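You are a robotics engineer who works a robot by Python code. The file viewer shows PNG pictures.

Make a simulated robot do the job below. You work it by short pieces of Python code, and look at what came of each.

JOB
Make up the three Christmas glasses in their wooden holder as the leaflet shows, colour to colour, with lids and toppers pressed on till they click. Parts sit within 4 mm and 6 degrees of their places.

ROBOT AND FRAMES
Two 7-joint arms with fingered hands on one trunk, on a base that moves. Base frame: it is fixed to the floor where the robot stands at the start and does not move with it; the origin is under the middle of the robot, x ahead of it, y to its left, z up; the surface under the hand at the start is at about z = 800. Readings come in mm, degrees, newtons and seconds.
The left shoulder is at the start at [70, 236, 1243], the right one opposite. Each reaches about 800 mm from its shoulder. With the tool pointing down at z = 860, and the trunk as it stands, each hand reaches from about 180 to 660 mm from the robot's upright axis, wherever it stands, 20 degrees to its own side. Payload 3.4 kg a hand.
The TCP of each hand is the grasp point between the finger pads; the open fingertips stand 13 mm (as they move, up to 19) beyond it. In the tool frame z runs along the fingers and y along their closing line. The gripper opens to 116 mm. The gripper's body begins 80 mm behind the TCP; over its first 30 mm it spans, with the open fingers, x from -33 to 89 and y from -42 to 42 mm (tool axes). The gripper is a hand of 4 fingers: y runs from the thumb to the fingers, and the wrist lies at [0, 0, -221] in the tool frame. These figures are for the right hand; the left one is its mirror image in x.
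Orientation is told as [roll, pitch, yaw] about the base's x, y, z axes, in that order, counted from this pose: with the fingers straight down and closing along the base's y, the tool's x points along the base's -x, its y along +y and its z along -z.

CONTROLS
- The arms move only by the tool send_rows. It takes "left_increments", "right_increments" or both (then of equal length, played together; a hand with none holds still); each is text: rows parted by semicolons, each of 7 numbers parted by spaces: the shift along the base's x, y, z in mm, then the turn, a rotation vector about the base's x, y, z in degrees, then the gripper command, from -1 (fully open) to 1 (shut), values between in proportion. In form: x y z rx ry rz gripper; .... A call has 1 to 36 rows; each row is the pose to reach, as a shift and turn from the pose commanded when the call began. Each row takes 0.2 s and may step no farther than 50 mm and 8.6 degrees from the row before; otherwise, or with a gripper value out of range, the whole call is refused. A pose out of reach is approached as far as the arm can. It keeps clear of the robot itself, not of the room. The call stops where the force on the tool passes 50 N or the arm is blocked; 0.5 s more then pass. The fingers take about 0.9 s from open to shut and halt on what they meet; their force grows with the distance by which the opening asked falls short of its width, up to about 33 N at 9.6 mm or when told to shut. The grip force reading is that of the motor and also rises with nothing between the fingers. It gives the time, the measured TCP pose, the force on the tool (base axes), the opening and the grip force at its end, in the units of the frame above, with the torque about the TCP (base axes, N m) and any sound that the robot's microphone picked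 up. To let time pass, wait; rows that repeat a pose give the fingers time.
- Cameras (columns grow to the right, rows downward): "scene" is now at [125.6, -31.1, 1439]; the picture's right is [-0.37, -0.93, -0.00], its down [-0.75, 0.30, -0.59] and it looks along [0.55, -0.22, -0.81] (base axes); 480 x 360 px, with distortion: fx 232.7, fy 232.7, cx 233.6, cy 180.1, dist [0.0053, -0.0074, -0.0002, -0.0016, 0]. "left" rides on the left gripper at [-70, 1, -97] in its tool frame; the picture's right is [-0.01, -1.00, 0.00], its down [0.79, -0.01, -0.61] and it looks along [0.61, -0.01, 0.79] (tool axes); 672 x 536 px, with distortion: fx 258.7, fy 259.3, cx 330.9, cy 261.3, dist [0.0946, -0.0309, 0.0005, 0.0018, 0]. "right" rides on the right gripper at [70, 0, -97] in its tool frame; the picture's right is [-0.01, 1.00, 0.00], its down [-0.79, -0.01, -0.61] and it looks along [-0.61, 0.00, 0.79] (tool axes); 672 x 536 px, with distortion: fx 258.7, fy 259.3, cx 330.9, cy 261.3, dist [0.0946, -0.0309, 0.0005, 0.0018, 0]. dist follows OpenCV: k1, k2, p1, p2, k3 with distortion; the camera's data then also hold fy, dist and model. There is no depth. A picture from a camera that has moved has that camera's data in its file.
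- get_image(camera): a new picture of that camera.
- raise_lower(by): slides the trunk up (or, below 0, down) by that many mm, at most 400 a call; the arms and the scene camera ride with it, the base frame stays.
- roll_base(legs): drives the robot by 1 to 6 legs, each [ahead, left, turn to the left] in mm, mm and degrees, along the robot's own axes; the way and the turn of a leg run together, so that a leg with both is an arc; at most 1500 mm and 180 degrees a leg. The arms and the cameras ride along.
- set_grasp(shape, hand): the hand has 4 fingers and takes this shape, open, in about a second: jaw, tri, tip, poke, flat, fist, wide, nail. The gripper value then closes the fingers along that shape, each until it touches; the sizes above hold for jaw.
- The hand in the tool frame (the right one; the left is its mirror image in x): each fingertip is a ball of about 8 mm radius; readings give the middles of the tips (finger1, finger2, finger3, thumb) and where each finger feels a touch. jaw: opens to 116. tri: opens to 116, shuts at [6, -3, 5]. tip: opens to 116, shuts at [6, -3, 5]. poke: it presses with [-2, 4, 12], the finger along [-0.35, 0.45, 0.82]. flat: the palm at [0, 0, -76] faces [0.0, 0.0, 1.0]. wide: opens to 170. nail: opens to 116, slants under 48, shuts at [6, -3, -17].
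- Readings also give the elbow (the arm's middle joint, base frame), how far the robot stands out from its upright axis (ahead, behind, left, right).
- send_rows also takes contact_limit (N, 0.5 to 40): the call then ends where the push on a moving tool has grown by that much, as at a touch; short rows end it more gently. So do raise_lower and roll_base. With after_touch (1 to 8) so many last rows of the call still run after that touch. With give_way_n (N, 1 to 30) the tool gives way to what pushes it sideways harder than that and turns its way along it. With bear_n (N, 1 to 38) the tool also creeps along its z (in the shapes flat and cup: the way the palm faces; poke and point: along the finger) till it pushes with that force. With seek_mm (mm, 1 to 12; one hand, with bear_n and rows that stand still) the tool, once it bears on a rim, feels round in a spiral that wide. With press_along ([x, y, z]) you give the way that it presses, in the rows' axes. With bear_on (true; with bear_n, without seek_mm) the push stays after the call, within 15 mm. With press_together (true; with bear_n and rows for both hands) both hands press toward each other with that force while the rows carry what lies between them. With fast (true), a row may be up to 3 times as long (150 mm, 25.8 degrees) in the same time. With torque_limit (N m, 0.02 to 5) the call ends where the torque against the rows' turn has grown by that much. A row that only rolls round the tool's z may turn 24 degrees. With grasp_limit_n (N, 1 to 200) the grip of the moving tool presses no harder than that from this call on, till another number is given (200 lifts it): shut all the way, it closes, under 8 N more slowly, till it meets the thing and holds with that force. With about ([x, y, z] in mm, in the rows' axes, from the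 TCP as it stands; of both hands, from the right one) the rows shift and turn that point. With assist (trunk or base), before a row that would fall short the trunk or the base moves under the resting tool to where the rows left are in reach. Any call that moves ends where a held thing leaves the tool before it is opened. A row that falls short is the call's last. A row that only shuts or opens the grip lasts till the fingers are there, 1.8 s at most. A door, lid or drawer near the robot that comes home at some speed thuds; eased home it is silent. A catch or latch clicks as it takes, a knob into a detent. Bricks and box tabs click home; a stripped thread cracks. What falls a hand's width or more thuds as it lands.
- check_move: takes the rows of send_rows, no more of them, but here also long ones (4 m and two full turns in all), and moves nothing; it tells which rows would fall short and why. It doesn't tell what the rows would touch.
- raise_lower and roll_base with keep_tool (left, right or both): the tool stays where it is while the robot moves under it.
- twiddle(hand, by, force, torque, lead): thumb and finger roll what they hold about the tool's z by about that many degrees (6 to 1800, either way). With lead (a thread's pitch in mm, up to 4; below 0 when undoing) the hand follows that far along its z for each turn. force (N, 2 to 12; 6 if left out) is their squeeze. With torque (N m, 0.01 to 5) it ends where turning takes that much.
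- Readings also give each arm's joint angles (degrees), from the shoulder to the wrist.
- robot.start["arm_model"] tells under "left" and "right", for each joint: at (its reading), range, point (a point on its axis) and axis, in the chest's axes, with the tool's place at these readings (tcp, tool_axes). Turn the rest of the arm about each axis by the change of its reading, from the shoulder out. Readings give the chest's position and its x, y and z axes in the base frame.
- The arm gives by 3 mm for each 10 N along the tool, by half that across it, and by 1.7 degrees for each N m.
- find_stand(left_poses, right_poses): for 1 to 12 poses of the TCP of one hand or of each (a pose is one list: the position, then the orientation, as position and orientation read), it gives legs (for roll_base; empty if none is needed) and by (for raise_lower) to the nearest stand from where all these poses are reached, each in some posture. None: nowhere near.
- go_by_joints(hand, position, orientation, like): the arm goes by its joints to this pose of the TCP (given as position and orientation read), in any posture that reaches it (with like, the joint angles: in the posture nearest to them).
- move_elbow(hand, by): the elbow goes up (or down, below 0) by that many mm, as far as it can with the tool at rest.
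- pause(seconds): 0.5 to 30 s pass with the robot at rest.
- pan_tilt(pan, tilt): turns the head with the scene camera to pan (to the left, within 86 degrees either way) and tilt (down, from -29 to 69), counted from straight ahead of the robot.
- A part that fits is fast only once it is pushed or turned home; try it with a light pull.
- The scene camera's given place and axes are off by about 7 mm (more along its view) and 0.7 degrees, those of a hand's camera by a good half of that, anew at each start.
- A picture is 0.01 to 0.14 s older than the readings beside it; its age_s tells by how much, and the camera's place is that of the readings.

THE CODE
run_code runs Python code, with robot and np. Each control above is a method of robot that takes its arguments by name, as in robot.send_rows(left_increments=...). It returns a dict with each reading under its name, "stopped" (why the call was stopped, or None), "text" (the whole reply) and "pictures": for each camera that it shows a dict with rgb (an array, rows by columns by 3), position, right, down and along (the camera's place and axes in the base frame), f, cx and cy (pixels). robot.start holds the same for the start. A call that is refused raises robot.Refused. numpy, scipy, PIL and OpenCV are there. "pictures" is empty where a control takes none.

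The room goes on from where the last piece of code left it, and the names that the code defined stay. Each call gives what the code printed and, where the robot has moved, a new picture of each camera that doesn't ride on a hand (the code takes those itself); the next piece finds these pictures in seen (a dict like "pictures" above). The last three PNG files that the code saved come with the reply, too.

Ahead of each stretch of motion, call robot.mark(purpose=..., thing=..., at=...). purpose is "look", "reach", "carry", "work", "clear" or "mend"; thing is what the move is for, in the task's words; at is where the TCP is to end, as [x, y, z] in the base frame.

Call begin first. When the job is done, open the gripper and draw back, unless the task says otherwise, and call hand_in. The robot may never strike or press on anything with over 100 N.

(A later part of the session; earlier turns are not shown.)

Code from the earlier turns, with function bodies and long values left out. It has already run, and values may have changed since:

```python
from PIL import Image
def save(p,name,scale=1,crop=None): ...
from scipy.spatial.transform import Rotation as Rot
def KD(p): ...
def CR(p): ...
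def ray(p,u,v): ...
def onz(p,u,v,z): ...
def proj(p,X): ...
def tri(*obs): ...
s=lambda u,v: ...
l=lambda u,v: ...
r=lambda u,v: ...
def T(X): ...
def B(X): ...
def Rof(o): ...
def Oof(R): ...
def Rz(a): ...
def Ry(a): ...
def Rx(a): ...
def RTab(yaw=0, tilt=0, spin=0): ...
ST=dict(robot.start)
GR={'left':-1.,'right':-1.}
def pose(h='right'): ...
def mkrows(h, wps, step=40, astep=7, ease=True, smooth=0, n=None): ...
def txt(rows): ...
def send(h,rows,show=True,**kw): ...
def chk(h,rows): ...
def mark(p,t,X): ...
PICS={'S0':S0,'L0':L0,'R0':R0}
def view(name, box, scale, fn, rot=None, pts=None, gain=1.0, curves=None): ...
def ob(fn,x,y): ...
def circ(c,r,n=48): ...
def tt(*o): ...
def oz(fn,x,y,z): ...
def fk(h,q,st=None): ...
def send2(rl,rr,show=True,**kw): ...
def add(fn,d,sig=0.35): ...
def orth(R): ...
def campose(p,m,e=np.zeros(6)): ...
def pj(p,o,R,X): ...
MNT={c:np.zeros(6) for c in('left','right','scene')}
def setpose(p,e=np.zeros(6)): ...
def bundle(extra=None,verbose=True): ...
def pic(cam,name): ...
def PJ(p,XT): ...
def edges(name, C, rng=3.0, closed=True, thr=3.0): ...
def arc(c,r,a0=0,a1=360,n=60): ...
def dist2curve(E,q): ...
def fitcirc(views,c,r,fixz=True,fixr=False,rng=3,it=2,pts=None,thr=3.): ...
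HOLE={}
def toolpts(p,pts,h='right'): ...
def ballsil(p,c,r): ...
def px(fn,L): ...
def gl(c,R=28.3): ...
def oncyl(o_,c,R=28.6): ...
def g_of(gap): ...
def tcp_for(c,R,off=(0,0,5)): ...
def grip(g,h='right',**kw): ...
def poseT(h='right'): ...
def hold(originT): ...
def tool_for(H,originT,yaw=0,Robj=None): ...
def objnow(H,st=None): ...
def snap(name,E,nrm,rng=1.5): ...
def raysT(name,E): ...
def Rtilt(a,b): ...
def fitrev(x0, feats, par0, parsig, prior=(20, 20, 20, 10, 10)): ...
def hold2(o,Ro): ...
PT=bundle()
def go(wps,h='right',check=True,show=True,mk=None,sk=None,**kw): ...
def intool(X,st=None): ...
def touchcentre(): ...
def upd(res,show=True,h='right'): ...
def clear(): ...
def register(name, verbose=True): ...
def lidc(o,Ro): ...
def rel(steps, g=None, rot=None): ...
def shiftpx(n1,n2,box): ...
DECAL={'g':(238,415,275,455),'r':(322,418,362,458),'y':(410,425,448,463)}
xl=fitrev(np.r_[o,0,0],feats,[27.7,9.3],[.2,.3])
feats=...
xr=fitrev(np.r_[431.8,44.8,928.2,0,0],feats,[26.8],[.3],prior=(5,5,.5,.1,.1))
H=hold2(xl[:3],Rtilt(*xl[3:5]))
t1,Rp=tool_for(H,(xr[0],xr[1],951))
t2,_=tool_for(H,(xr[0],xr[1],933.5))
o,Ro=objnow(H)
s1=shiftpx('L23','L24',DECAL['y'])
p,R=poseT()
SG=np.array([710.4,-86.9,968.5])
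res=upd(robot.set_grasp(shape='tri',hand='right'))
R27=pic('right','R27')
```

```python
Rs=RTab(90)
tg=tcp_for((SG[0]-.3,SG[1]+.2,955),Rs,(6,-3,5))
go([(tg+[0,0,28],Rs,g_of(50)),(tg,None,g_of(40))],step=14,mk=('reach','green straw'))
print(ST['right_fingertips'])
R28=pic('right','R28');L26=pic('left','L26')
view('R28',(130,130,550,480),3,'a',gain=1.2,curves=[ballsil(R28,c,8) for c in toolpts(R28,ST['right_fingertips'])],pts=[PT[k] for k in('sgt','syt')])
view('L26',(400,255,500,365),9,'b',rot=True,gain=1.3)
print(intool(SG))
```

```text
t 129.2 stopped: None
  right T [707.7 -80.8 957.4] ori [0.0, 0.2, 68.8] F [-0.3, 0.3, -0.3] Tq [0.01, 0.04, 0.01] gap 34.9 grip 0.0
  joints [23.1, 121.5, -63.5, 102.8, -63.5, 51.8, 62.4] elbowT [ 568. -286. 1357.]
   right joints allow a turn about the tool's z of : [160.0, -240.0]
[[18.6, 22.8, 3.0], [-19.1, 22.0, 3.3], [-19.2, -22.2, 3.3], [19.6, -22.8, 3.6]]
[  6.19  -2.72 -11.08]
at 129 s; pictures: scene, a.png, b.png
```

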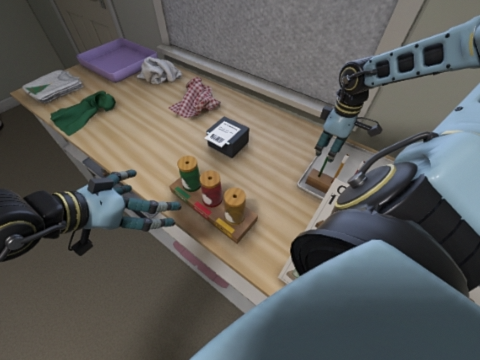

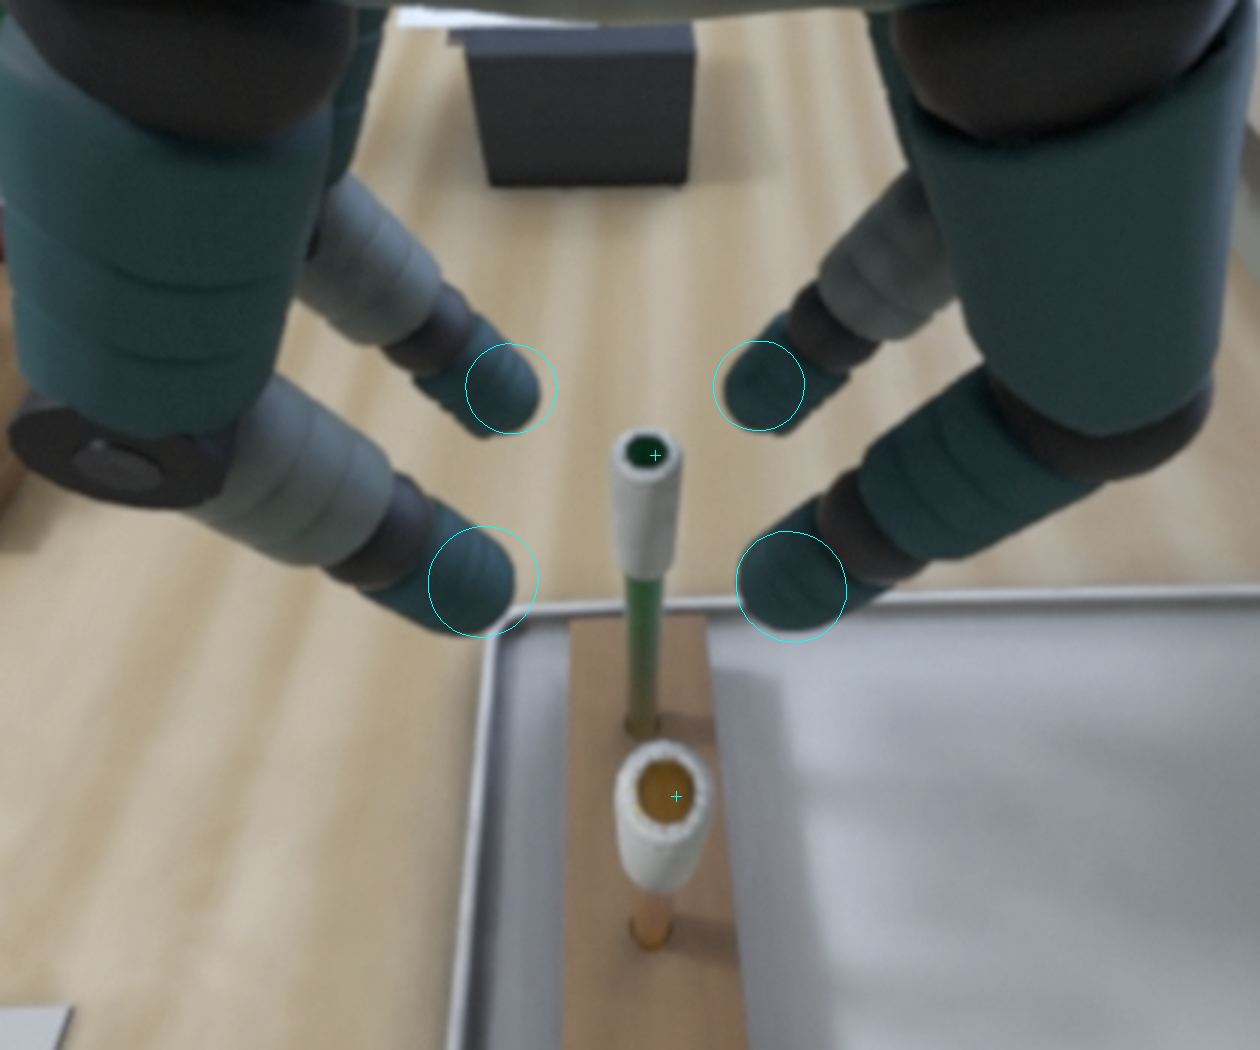

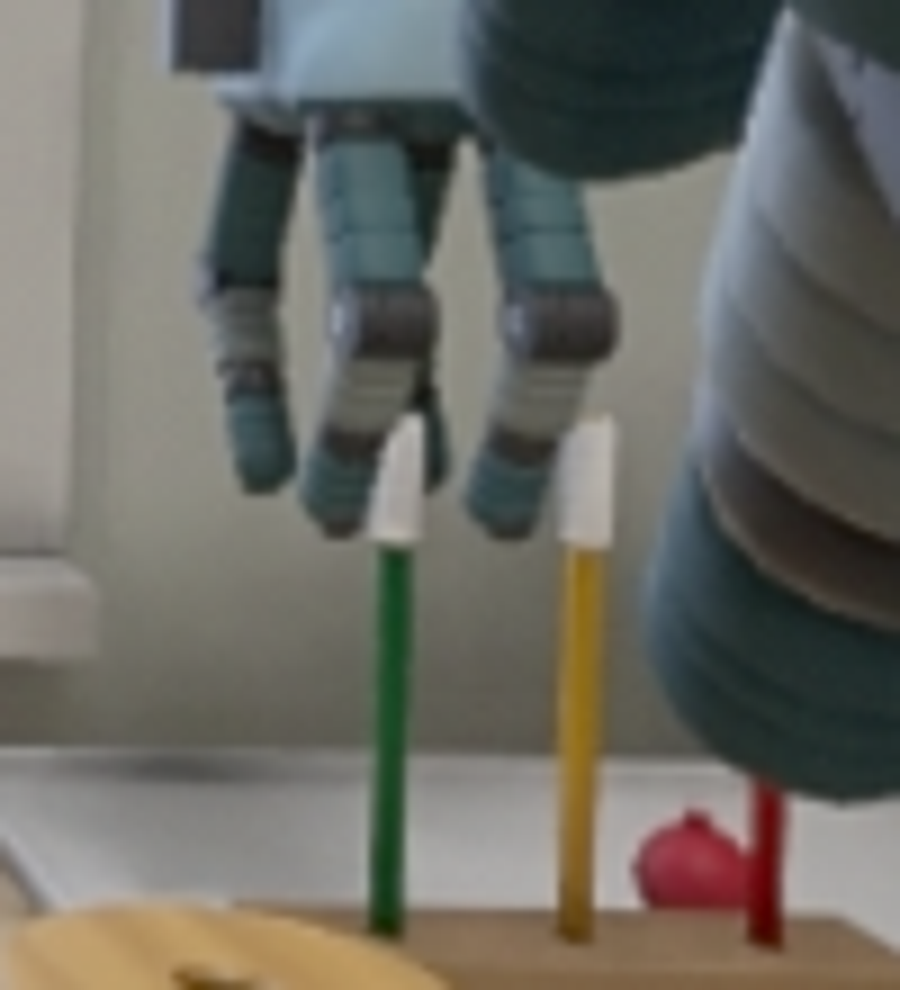

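```python
P_,Q_=[],[]
for n,p_ in PICS.items():
    if p_['cam']=='right' and 'st' in p_:
        Rt=Rof(p_['st']['right_orientation']);P_.append(Rt.T@(p_['raw'][0]-np.array(p_['st']['right_position'])));Q_.append(Rt.T@orth(p_['raw'][1]))
P_=np.array(P_);print(P_.mean(0),P_.std(0))
Rc=Rot.from_matrix(np.array(Q_)).mean().as_matrix();m=MNT['right']
CO=P_.mean(0)+Rc@m[:3];CRt=Rc@Rot.from_rotvec(np.radians(m[3:])).as_matrix();print(CO)
def toolpx(X): return np.array([671,535])-pj(R28,CO,CRt,np.atleast_2d(np.array(X,float)))+.5
print(toolpx([[19,0,4],[-19,0,4],[19,66,5],[19,-66,5],[-19,66,5],[-19,-66,5]]))
def toolray(fn,x,y):
    p,u,v=ob(fn,x,y);o,d=ray(p,u,v);return CO,CRt@(CR(p).T@d)
def tool_at(fn,x,y,z):
    o,d=toolray(fn,x,y);return o+d*(z-o[2])/d[2]
print(tool_at('a',647,452,-11),tool_at('a',643,727,114.5))
```

```text
[ 70.2    0.71 -98.89] [0.8  0.76 0.79]
[  71.68    0.81 -102.68]
[[342.3  324.94]
 [341.53 260.4 ]
 [192.31 328.52]
 [491.28 325.97]
 [217.37 262.23]
 [464.96 260.41]]
[  5.36  -1.59 -11.  ] [  6.07  -2.05 114.5 ]
at 129 s; pictures: none, as the robot has not moved
```

```python
CO[1]=0.0
sh=Rof(ST['right_orientation'])@np.array([-13.4,-2.4,0])
mark('reach','green straw',T(np.array(ST['right_position'])+sh))
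send('right',np.array([np.r_[sh*.6,0,0,0,g_of(36)],np.r_[sh,0,0,0,g_of(32)]]))
R29=pic('right','R29');view('R29',(240,220,450,430),5,'a',gain=1.2)
print(ST['right_fingertips'])
```

```text
t 130.1 stopped: None
  right T [712.  -67.5 957.6] ori [0.0, 0.3, 68.8] F [0.1, 0.3, 0.3] Tq [0.02, -0.02, 0.0] gap 29.6 grip 0.1
  joints [21.9, 119.4, -60.5, 100.7, -64.4, 53.5, 63.7] elbowT [ 570. -283. 1352.]
   right joints allow a turn about the tool's z of : [160.0, -240.0]
[[19.2, 21.5, 3.6], [-19.4, 22.3, 3.1], [-18.3, -22.2, 4.2], [20.0, -23.1, 4.9]]
at 130 s; pictures: scene, a.png
```

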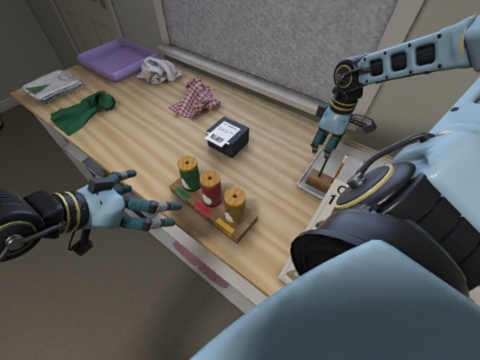

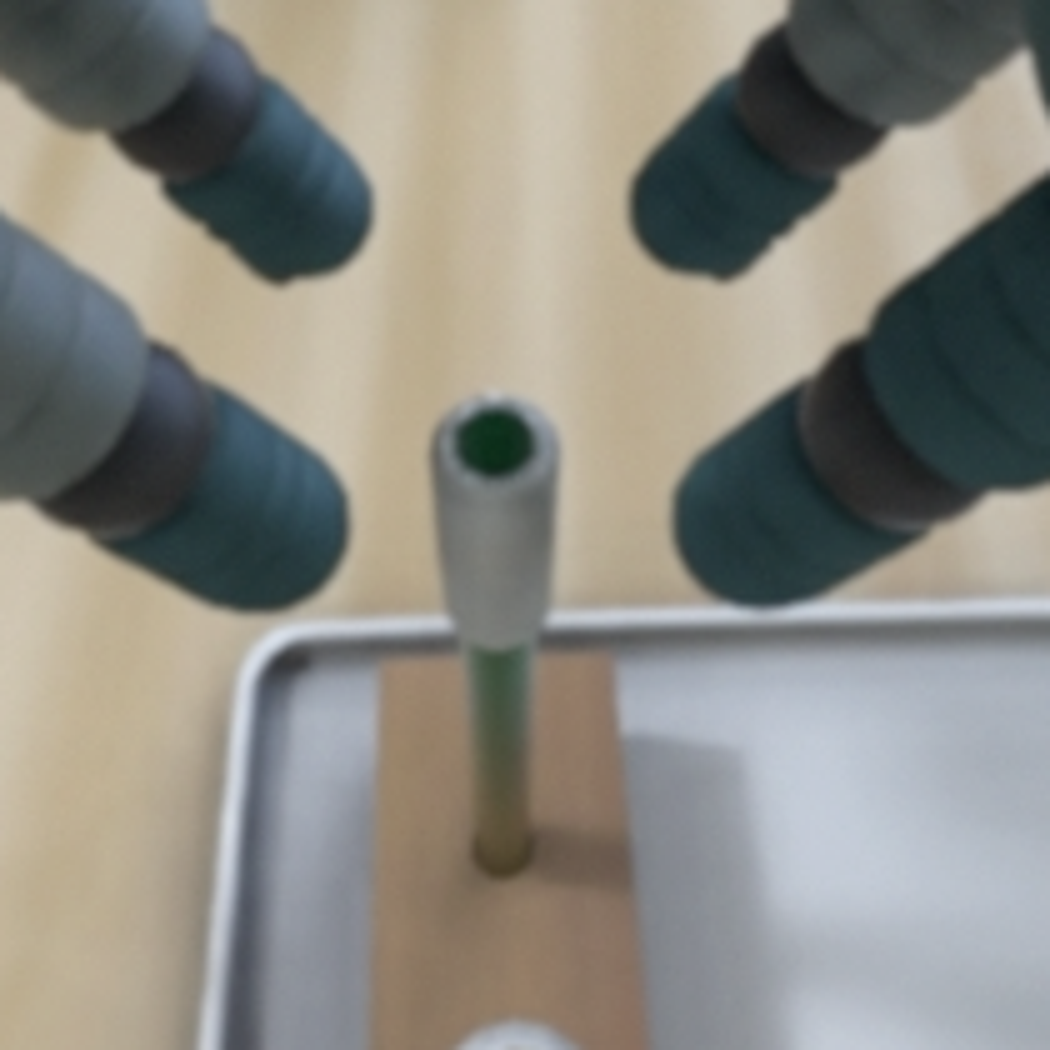

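```python
d=tool_at('a',495,441,-11);print(d,tool_at('a',502,852,114.5))
sh=Rof(ST['right_orientation'])@np.array([(d[0]-19.2)*.8,d[1]*.7,0])
send('right',np.array([np.r_[sh,0,0,0,g_of(26)],np.r_[sh,0,0,0,1]]),grasp_limit_n=8)
print(ST['right_fingertips'])
R30=pic('right','R30');view('R30',(240,220,450,430),5,'a',gain=1.2)
L27=pic('left','L27');view('L27',(400,255,500,365),9,'b',rot=True,gain=1.3)
```

```text
[ 19.04   0.56 -11.  ] [ 19.41   0.4  114.5 ]
t 132.0 stopped: None
  right T [709.5 -67.1 957.3] ori [0.0, 0.3, 68.8] F [0.4, 0.7, 0.5] Tq [-0.01, -0.01, -0.01] gap 6.1 grip 8.2
  joints [21.8, 119.3, -60.4, 100.8, -64.4, 53.5, 63.8] elbowT [ 570. -283. 1352.]
   right_touch : [[19.8, 4.6, 3.4], None, None, [19.9, -5.9, 4.0]]
   right joints allow a turn about the tool's z of : [160.0, -240.0]
[[18.5, 12.1, 3.6], [-18.9, 7.2, 4.8], [-18.8, -6.1, 4.8], [19.2, -13.3, 3.8]]
at 132 s; pictures: scene, a.png, b.png
```

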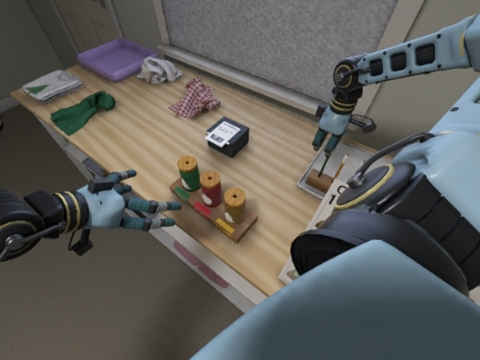

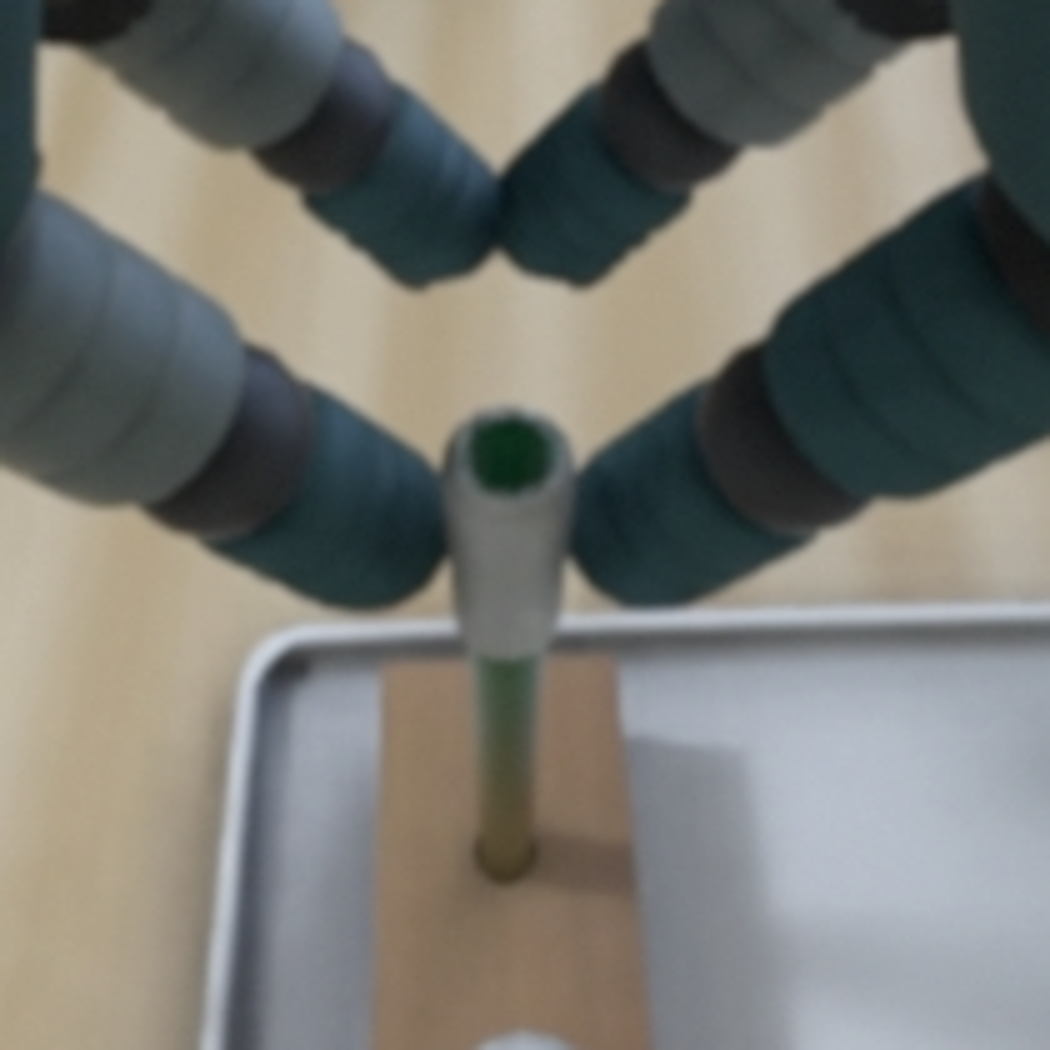

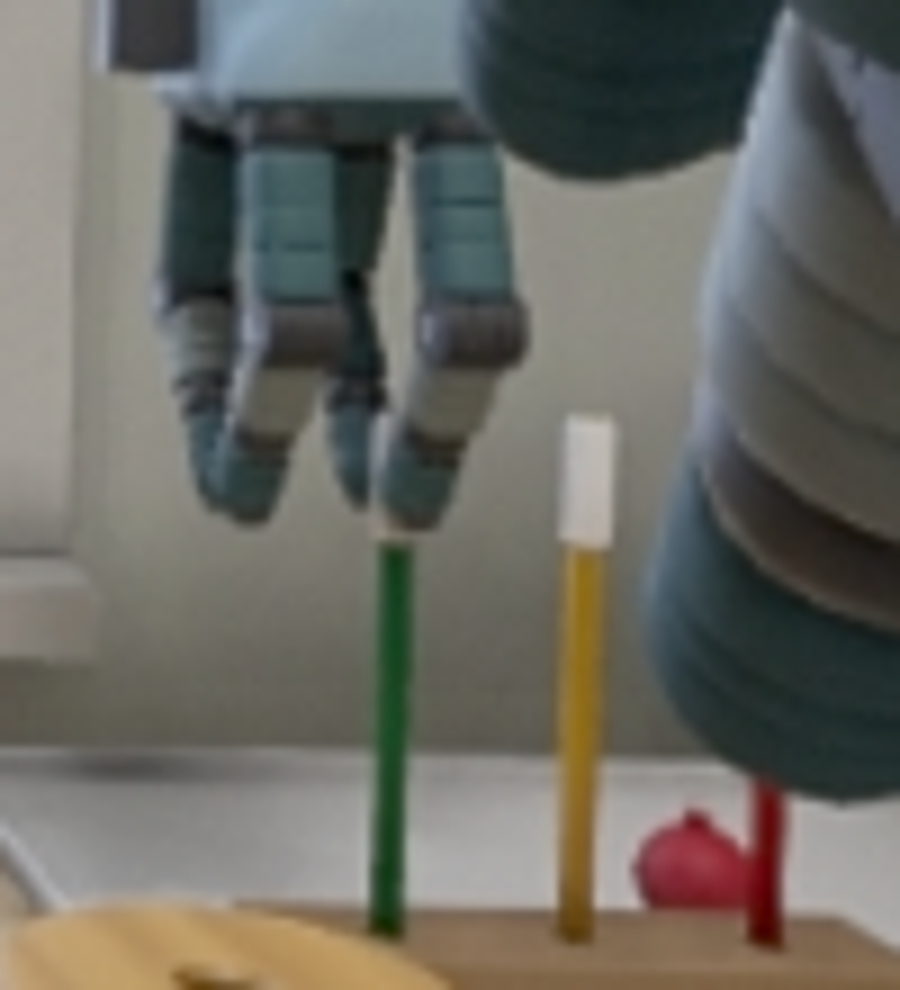

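```python
LID={}
for k in 'gry':
    LID[k]=fitcirc([('L25',-100,100)],np.r_[HOLE[k][:2],937.3],27.75,fixz=True,fixr=False,rng=2.5,it=2)
    x2=fitcirc([('L25',110,250)],np.r_[HOLE[k][:2],928.2],27.75,fixz=True,fixr=True,rng=2.5,it=2)
view('L25',(225,340,465,400),6,'c',rot=True,gain=1.3,pts=[LID[k][:3] for k in 'gry'],curves=[circ(LID[k][:3],27.75) for k in 'gry'])
p,R=poseT();H=hold((710,-86.7,806))
tp,Rp=tool_for(H,(LID['g'][0],LID['g'][1],948),0)
mark('carry','green straw',tp)
r1=mkrows('right',[(p+[0,0,52],None)],step=14,ease=False)
rows=mkrows('right',[(p+[0,0,52],None),(p+[-5,15,110],None),((640,40,1115),None),(tp+[25,-10,22],Rp),(tp,None)],step=36,smooth=.6)
rows=np.vstack([r1,rows[np.linalg.norm(rows[:,:3],axis=1)>70]])
c=chk('right',rows);assert c['text'].startswith('every')
send('right',rows)
R31=pic('right','R31');L28=pic('left','L28');register('L28');register('R31')
o,Ro=objnow(H);print(o)
view('L28',(205,170,345,400),5,'a',rot=True,gain=1.3,pts=[o,LID['g'][:3]])
view('R31',(280,290,400,460),6.5,'b',gain=1.2,pts=[o,LID['g'][:3]])
```

```text
circle [441.71 222.4  937.3   27.93] n [50] med 0.11
circle [441.55 222.41 928.2   27.75] n [54] med 0.09
circle [436.65 133.14 937.3   28.37] n [32] med 0.21
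circle [438.32 132.75 928.2   27.75] n [54] med 0.12
circle [431.58  43.86 937.3   27.9 ] n [48] med 0.13
circle [432.23  43.04 928.2   27.75] n [53] med 0.1
every row is in reach
right fingertips at the last pose, as now bent (base frame): [[482.0, 51.0, 1096.0], [500.0, 85.0, 1095.0], [513.0, 80.0, 1095.0], [505.0, 42.0, 1096.0]]
t 136.2 stopped: None
  right T [ 440.5  242.2 1101.4] ori [-0.1, 0.4, 68.8] F [0.9, 0.6, -0.8] Tq [0.0, -0.01, 0.0] gap 5.0 grip 8.0
  joints [-49.3, 143.1, 40.5, 79.6, -54.2, 77.3, 106.6] elbowT [ 501.  -54. 1376.]
   right_touch : [[20.2, 4.8, 4.1], None, None, [20.5, -5.7, 4.3]]
   right joints allow a turn about the tool's z of : [60.0, -280.0]
reg L28 [-0.04 -0.07  0.72  0.05 -0.07 -0.04]
reg R31 [ 0.19  0.16  1.   -0.13  0.02  0.1 ]
[441.24 222.4  950.14]
at 136 s; pictures: scene, c.png, a.png, b.png
```

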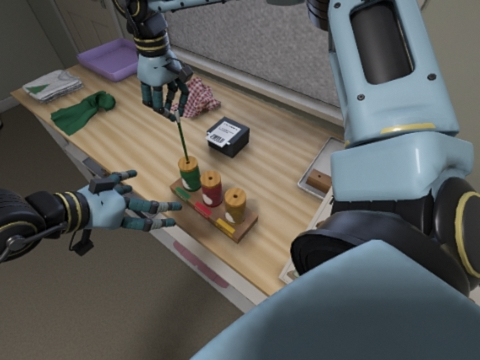

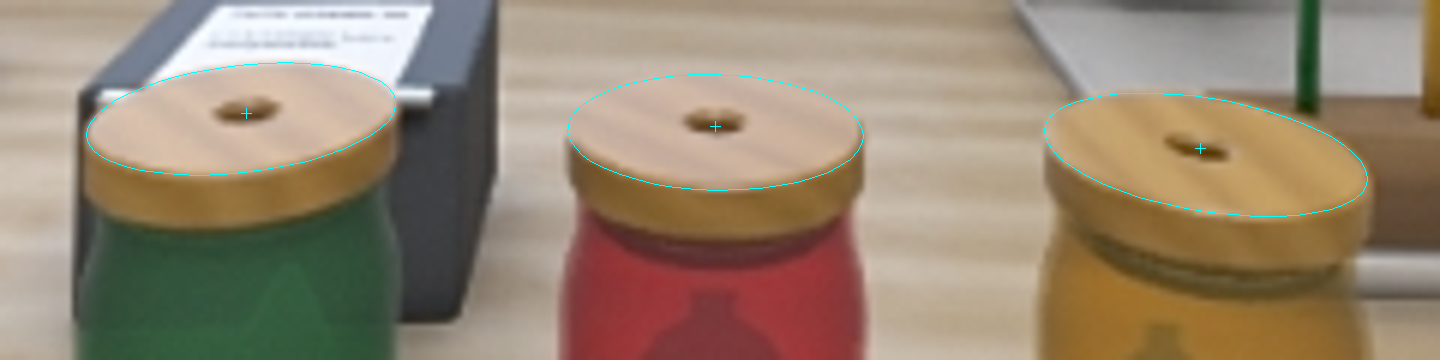

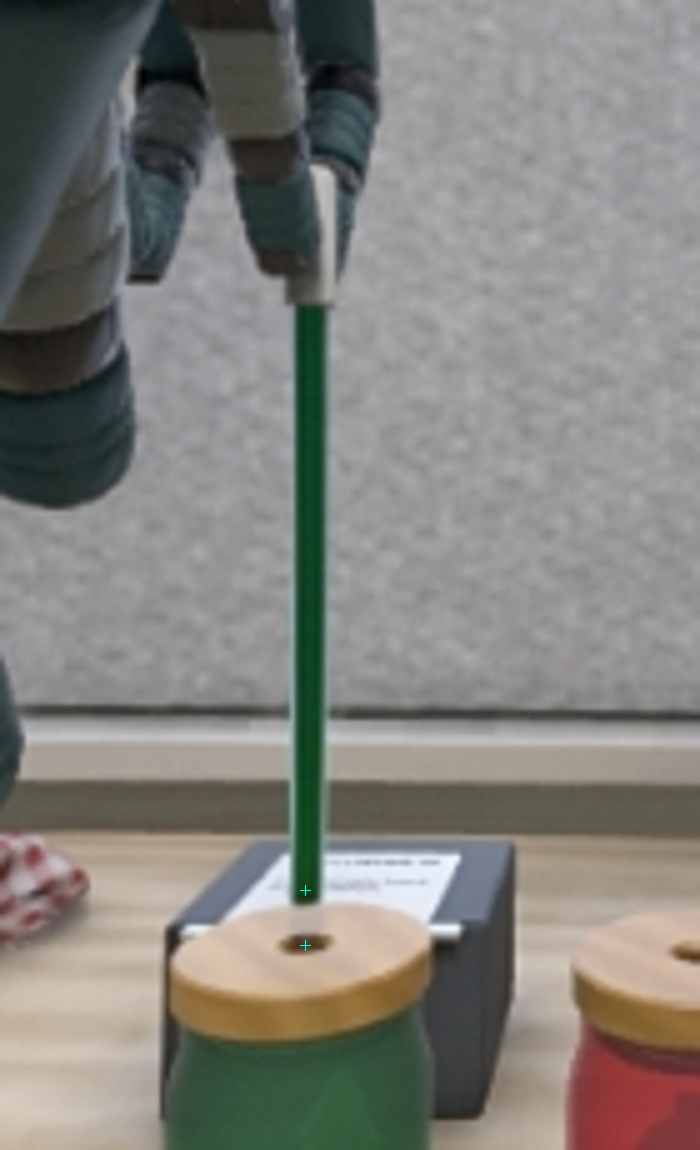

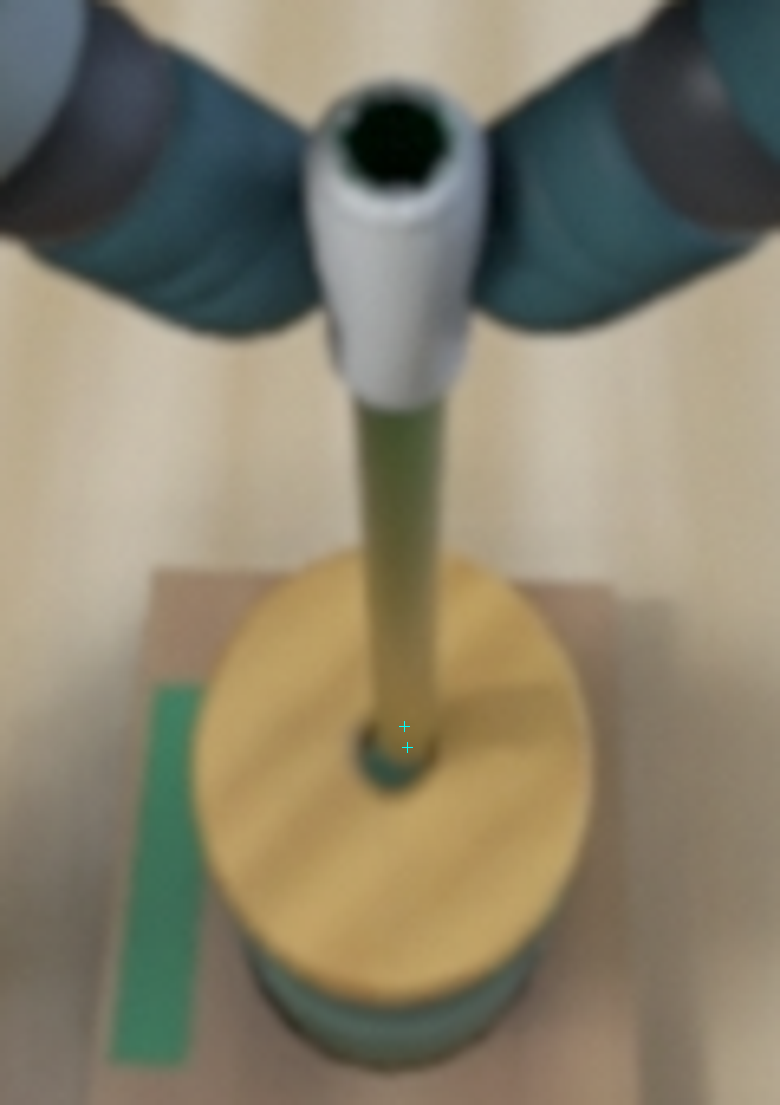

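```python
sb,e1=tt(ob('a',306.5,901),ob('b',406,733));hl,e2=tt(ob('a',305,943),ob('b',394,754));stp,e3=tt(ob('a',313,167),ob('b',396,141))
print(sb,e1,hl,e2,stp,e3)
x=fitcirc([('R31',100,440),('L28',-30,60),('L28',120,240)],hl,27.75,fixz=False,fixr=True,rng=2.5,it=2)
hl=(hl+x[:3])/2;dx,dy=(hl-sb)[:2];print(dx,dy)
assert np.hypot(dx,dy)<4
mark('carry','green straw',T(ST['right_position'])+[dx,dy,-22])
send('right',rel([(dx,dy,-3),(dx,dy,-6),(dx,dy,-10),(dx,dy,-14),(dx,dy,-18),(dx,dy,-23)]),contact_limit=2)
R32=pic('right','R32');L29=pic('left','L29')
view('L29',(205,170,345,400),5,'a',rot=True,gain=1.3)
view('R32',(280,290,400,460),6.5,'b',gain=1.2)
```

```text
[441.4  222.16 947.59] [0.02 0.02] [439.7  221.61 938.61] [0.28 0.28] [ 440.05  220.9  1113.03] [0.34 0.34]
circle [439.76 221.7  938.22  27.75] n [58, 55, 58] med 0.24
-1.6668340071034322 -0.5036178072982977
t 138.0 stopped: None
  right T [ 440.6  240.6 1076.7] ori [0.0, 0.3, 68.9] F [-0.1, -0.3, 0.5] Tq [-0.03, 0.03, 0.02] gap 5.0 grip 8.1
  joints [-50.9, 142.9, 39.3, 81.2, -55.0, 73.9, 107.3] elbowT [ 505.  -52. 1370.]
   right_touch : [[19.3, 6.0, 3.8], None, None, [19.9, -5.0, 3.1]]
   right joints allow a turn about the tool's z of : [60.0, -280.0]
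at 138 s; pictures: scene, a.png, b.png
```

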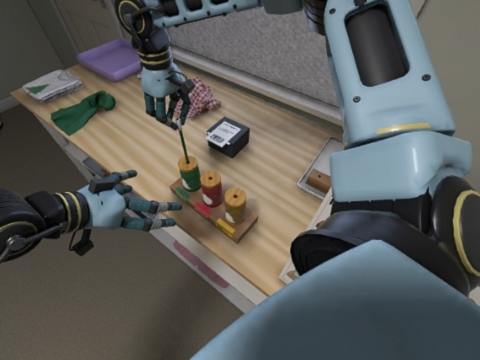

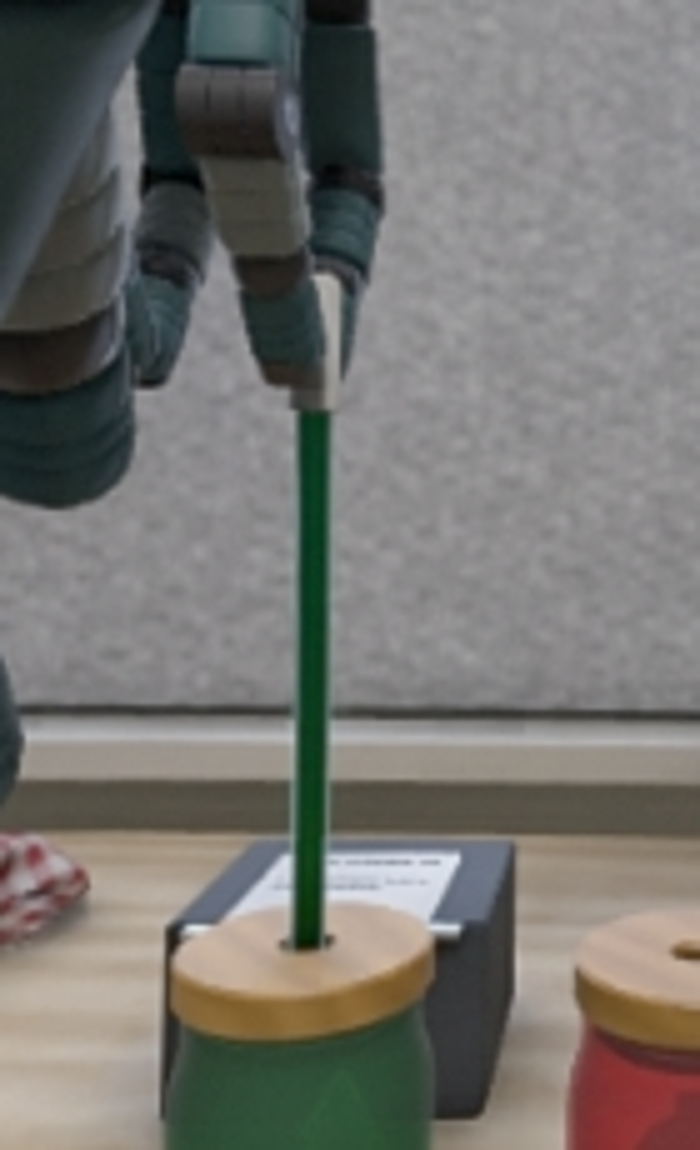

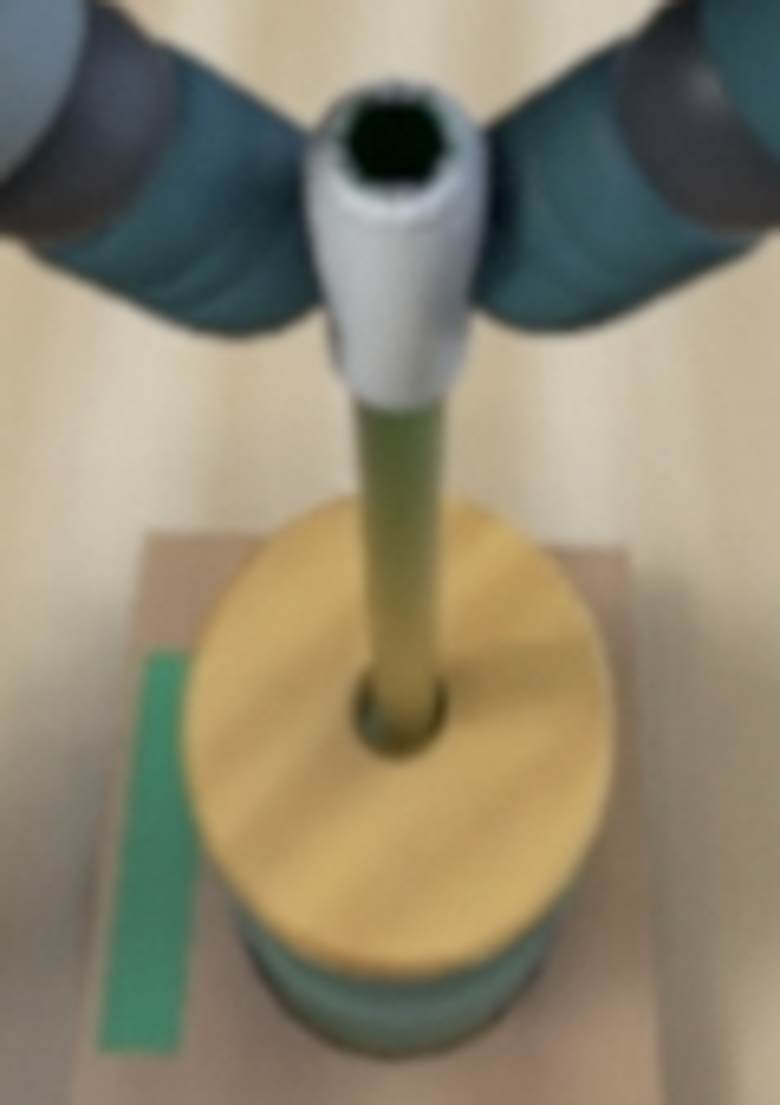

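```python
mark('carry','green straw',T(ST['right_position'])+[-.6,1.3,-108])
send('right',rel([(-.3,.4,-10),(-.5,.8,-30),(-.6,1.1,-52),(-.6,1.3,-72),(-.6,1.3,-84)]))
send('right',rel([(0,0,-z) for z in (4,8,12,16,20,23,26)]),contact_limit=2)
print('straw foot z',ST['right_position'][2]-153.8)
R33=pic('right','R33');L30=pic('left','L30')
view('L30',(205,280,345,490),5,'a',rot=True,gain=1.5)
view('R33',(280,290,400,460),6.5,'b',gain=1.2)
```

```text
t 139.4 stopped: None
  right T [439.1 243.2 994.1] ori [0.0, 0.3, 68.9] F [0.2, -0.1, -0.2] Tq [-0.01, -0.02, 0.0] gap 4.9 grip 8.5
  joints [-60.1, 143.5, 37.5, 81.8, -58.5, 63.8, 108.7] elbowT [ 504.  -29. 1338.]
   right_touch : [[19.8, 4.0, 4.1], None, None, [19.8, -6.1, 4.2]]
   right joints allow a turn about the tool's z of : [60.0, -280.0]
t 141.3 stopped: stopped in row 7 (right hand): the force on the tool changed by as much as was asked; the commanded pose now lies on the row's line, as far along as the tool got
  right T [439.9 244.7 973.3] ori [0.0, 0.3, 68.9] F [-0.2, 0.1, -0.2] Tq [0.0, -0.01, 0.01] gap 4.9 grip 8.1
  joints [-62.4, 144.3, 36.9, 81.0, -58.6, 61.4, 108.6] elbowT [ 503.  -25. 1333.]
   right_touch : [[19.6, 3.5, 4.2], None, None, [20.0, -6.3, 3.9]]
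   right joints allow a turn about the tool's z of : [60.0, -280.0]
   stopped in row 7 (right hand) : the force on the tool changed by as much as was asked; the commanded pose now lies on the row's line, as far along as the tool got
straw foot z 819.5
at 141 s; pictures: scene, a.png, b.png
```

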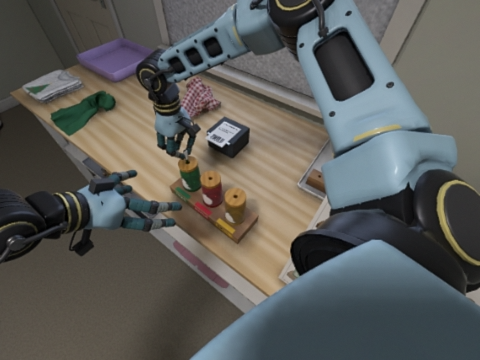

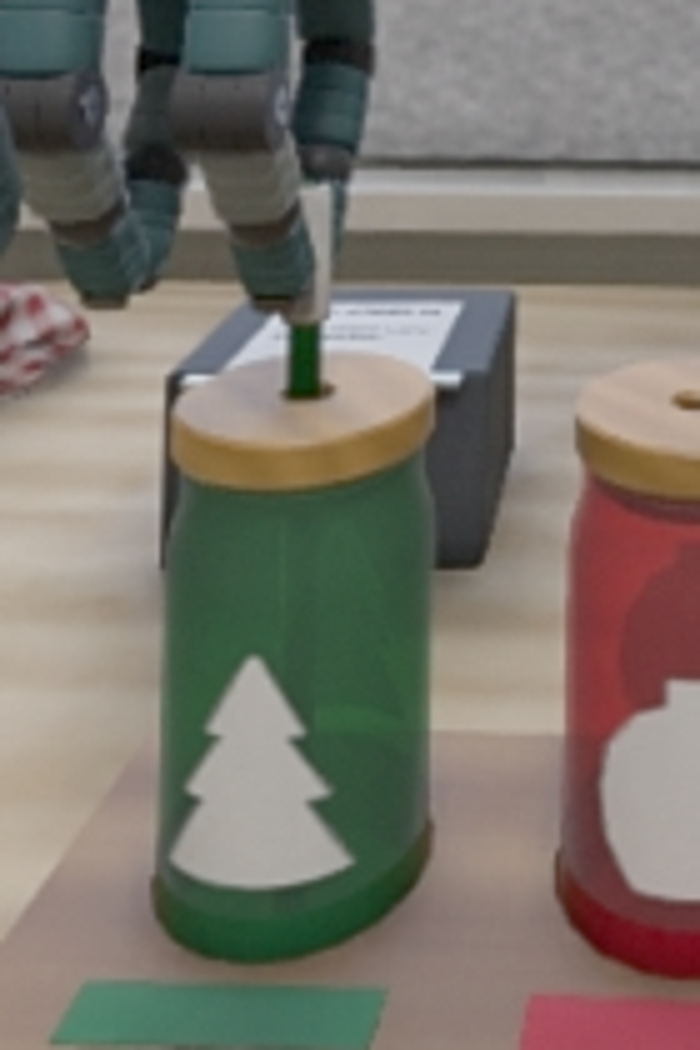

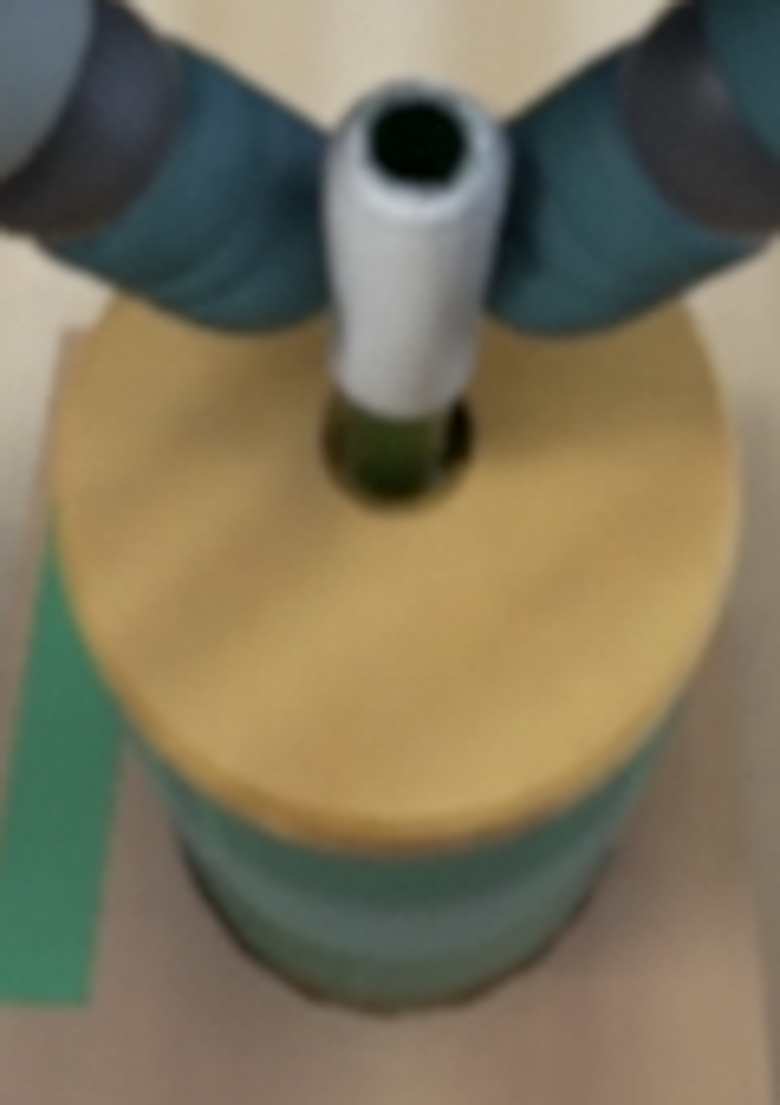

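```python
mark('mend','green straw',T(ST['right_position'])+[-1,-1,2])
send('right',rel([(-1,-.8,2.2)]))
R34=pic('right','R34');L31=pic('left','L31')
view('R34',(280,290,400,460),6.5,'b',gain=1.2)
def enh(name,box,scale,fn,lo=2,hi=98):
    view(name,box,scale,fn,rot=True);a=np.array(Image.open(fn+'.png')).astype(float);g=a.mean(2);h=g.shape[0]
    l_,h_=np.percentile(g[h//2:],[lo,hi]);Image.fromarray(np.clip((a-l_*.8)/(h_-l_*.8)*255,0,255).astype(np.uint8)).save(fn+'.png')
enh('L31',(225,300,305,440),8,'a',2,55)
```

```text
t 141.9 stopped: None
  right T [438.8 242.4 976.2] ori [-0.1, 0.3, 68.9] F [0.4, 0.5, 0.1] Tq [0.0, -0.03, 0.0] gap 4.8 grip 7.5
  joints [-61.9, 144.2, 36.8, 81.6, -58.7, 61.4, 109.0] elbowT [ 504.  -26. 1332.]
   right_touch : [[19.8, 3.8, 4.3], None, None, [20.2, -7.1, 4.1]]
   right joints allow a turn about the tool's z of : [60.0, -280.0]
at 142 s; pictures: scene, b.png, a.png
```

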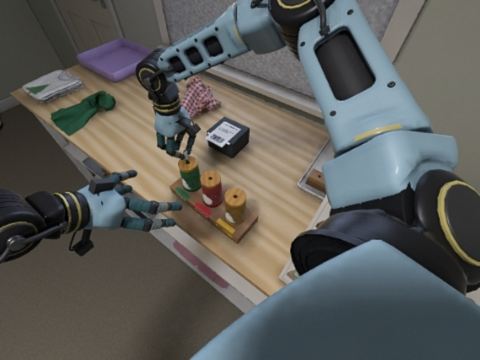

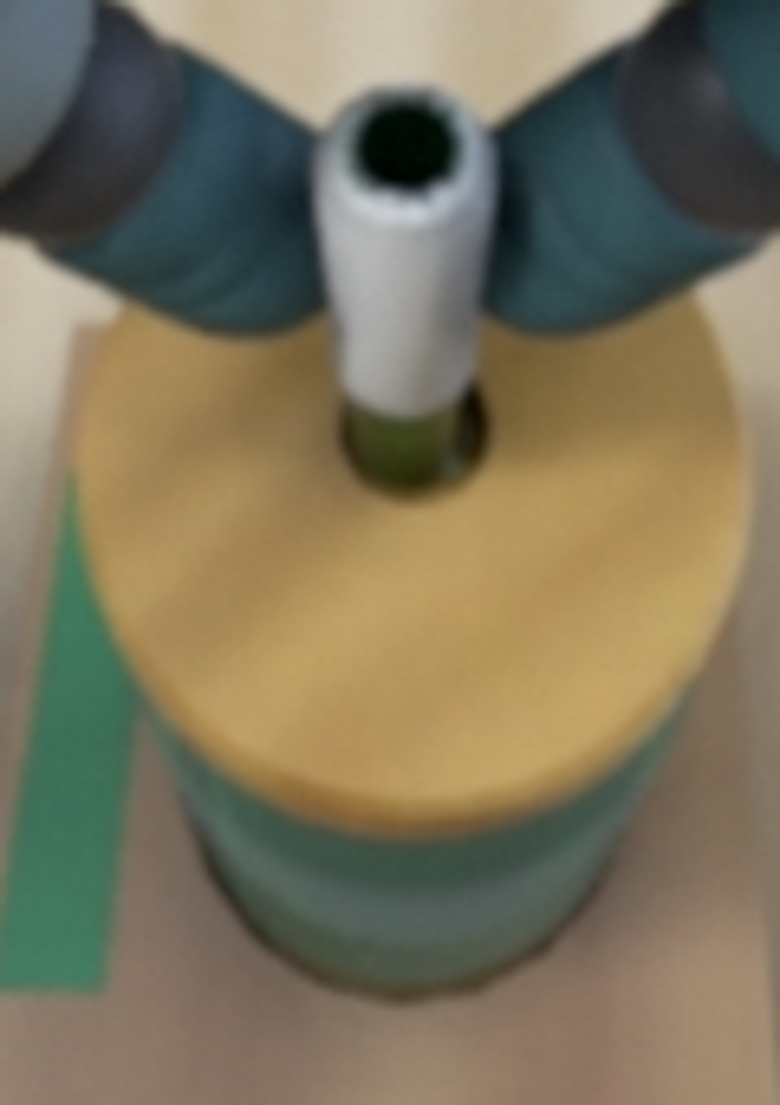

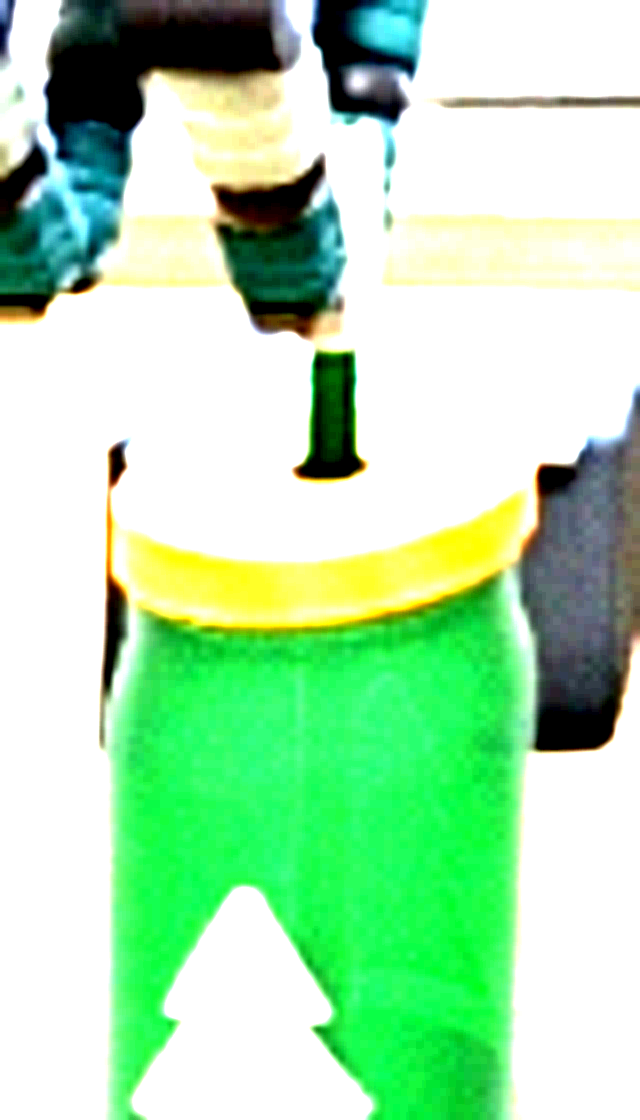

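```python
mark('carry','green straw',T(ST['right_position'])+[.4,0,-1.8])
send('right',np.array([np.r_[B((.4,0,-1.8)),0,0,0,1],np.r_[B((.4,0,-1.8)),0,0,0,g_of(34)]]))
p,R=poseT()
mark('clear','green straw',p+[0,0,45])
SY=np.array([711.5,-131.8,968.4])
tg=tcp_for((SY[0],SY[1],953.5),Rs,(19.2,0,4))
go([(p+[0,0,42],None,None),((500,190,1045),Rs),((690,-85,1030),None),(tg+[0,0,40],None),(tg,None)],step=40,smooth=.6,mk=('reach','yellow straw'))
R35=pic('right','R35');L32=pic('left','L32');register('L32')
view('R35',(240,220,450,430),5,'a',gain=1.2)
view('L32',(205,280,345,490),5,'b',rot=True,gain=1.5)
print(ST['right_fingertips'],intool(SY))
```

```text
t 143.2 stopped: None
  right T [439.8 242.  975.7] ori [0.0, 0.3, 68.9] F [-0.5, -0.7, -0.3] Tq [0.01, 0.03, 0.01] gap 33.7 grip 0.0
  joints [-62.0, 144.1, 36.7, 81.6, -58.7, 61.3, 108.9] elbowT [ 504.  -26. 1332.]
   right joints allow a turn about the tool's z of : [60.0, -280.0]
t 146.8 stopped: None
  right T [ 711.9 -113.5  956.7] ori [-0.1, -0.2, 68.3] F [-0.5, -0.9, 0.4] Tq [0.02, 0.01, -0.02] gap 34.3 grip 0.0
  joints [-49.3, 49.0, 63.0, 104.6, -113.5, 101.1, 60.1] elbowT [ 536. -362. 1128.]
   right joints allow a turn about the tool's z of : [120.0, -230.0]
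reg L32 [ 0.05 -0.11  0.72  0.06 -0.08 -0.05]
[[19.1, 25.1, 4.1], [-18.8, 25.3, 4.1], [-18.4, -25.1, 4.6], [19.7, -25.0, 5.1]] [ 18.29   0.27 -11.76]
at 147 s; pictures: scene, a.png, b.png
```

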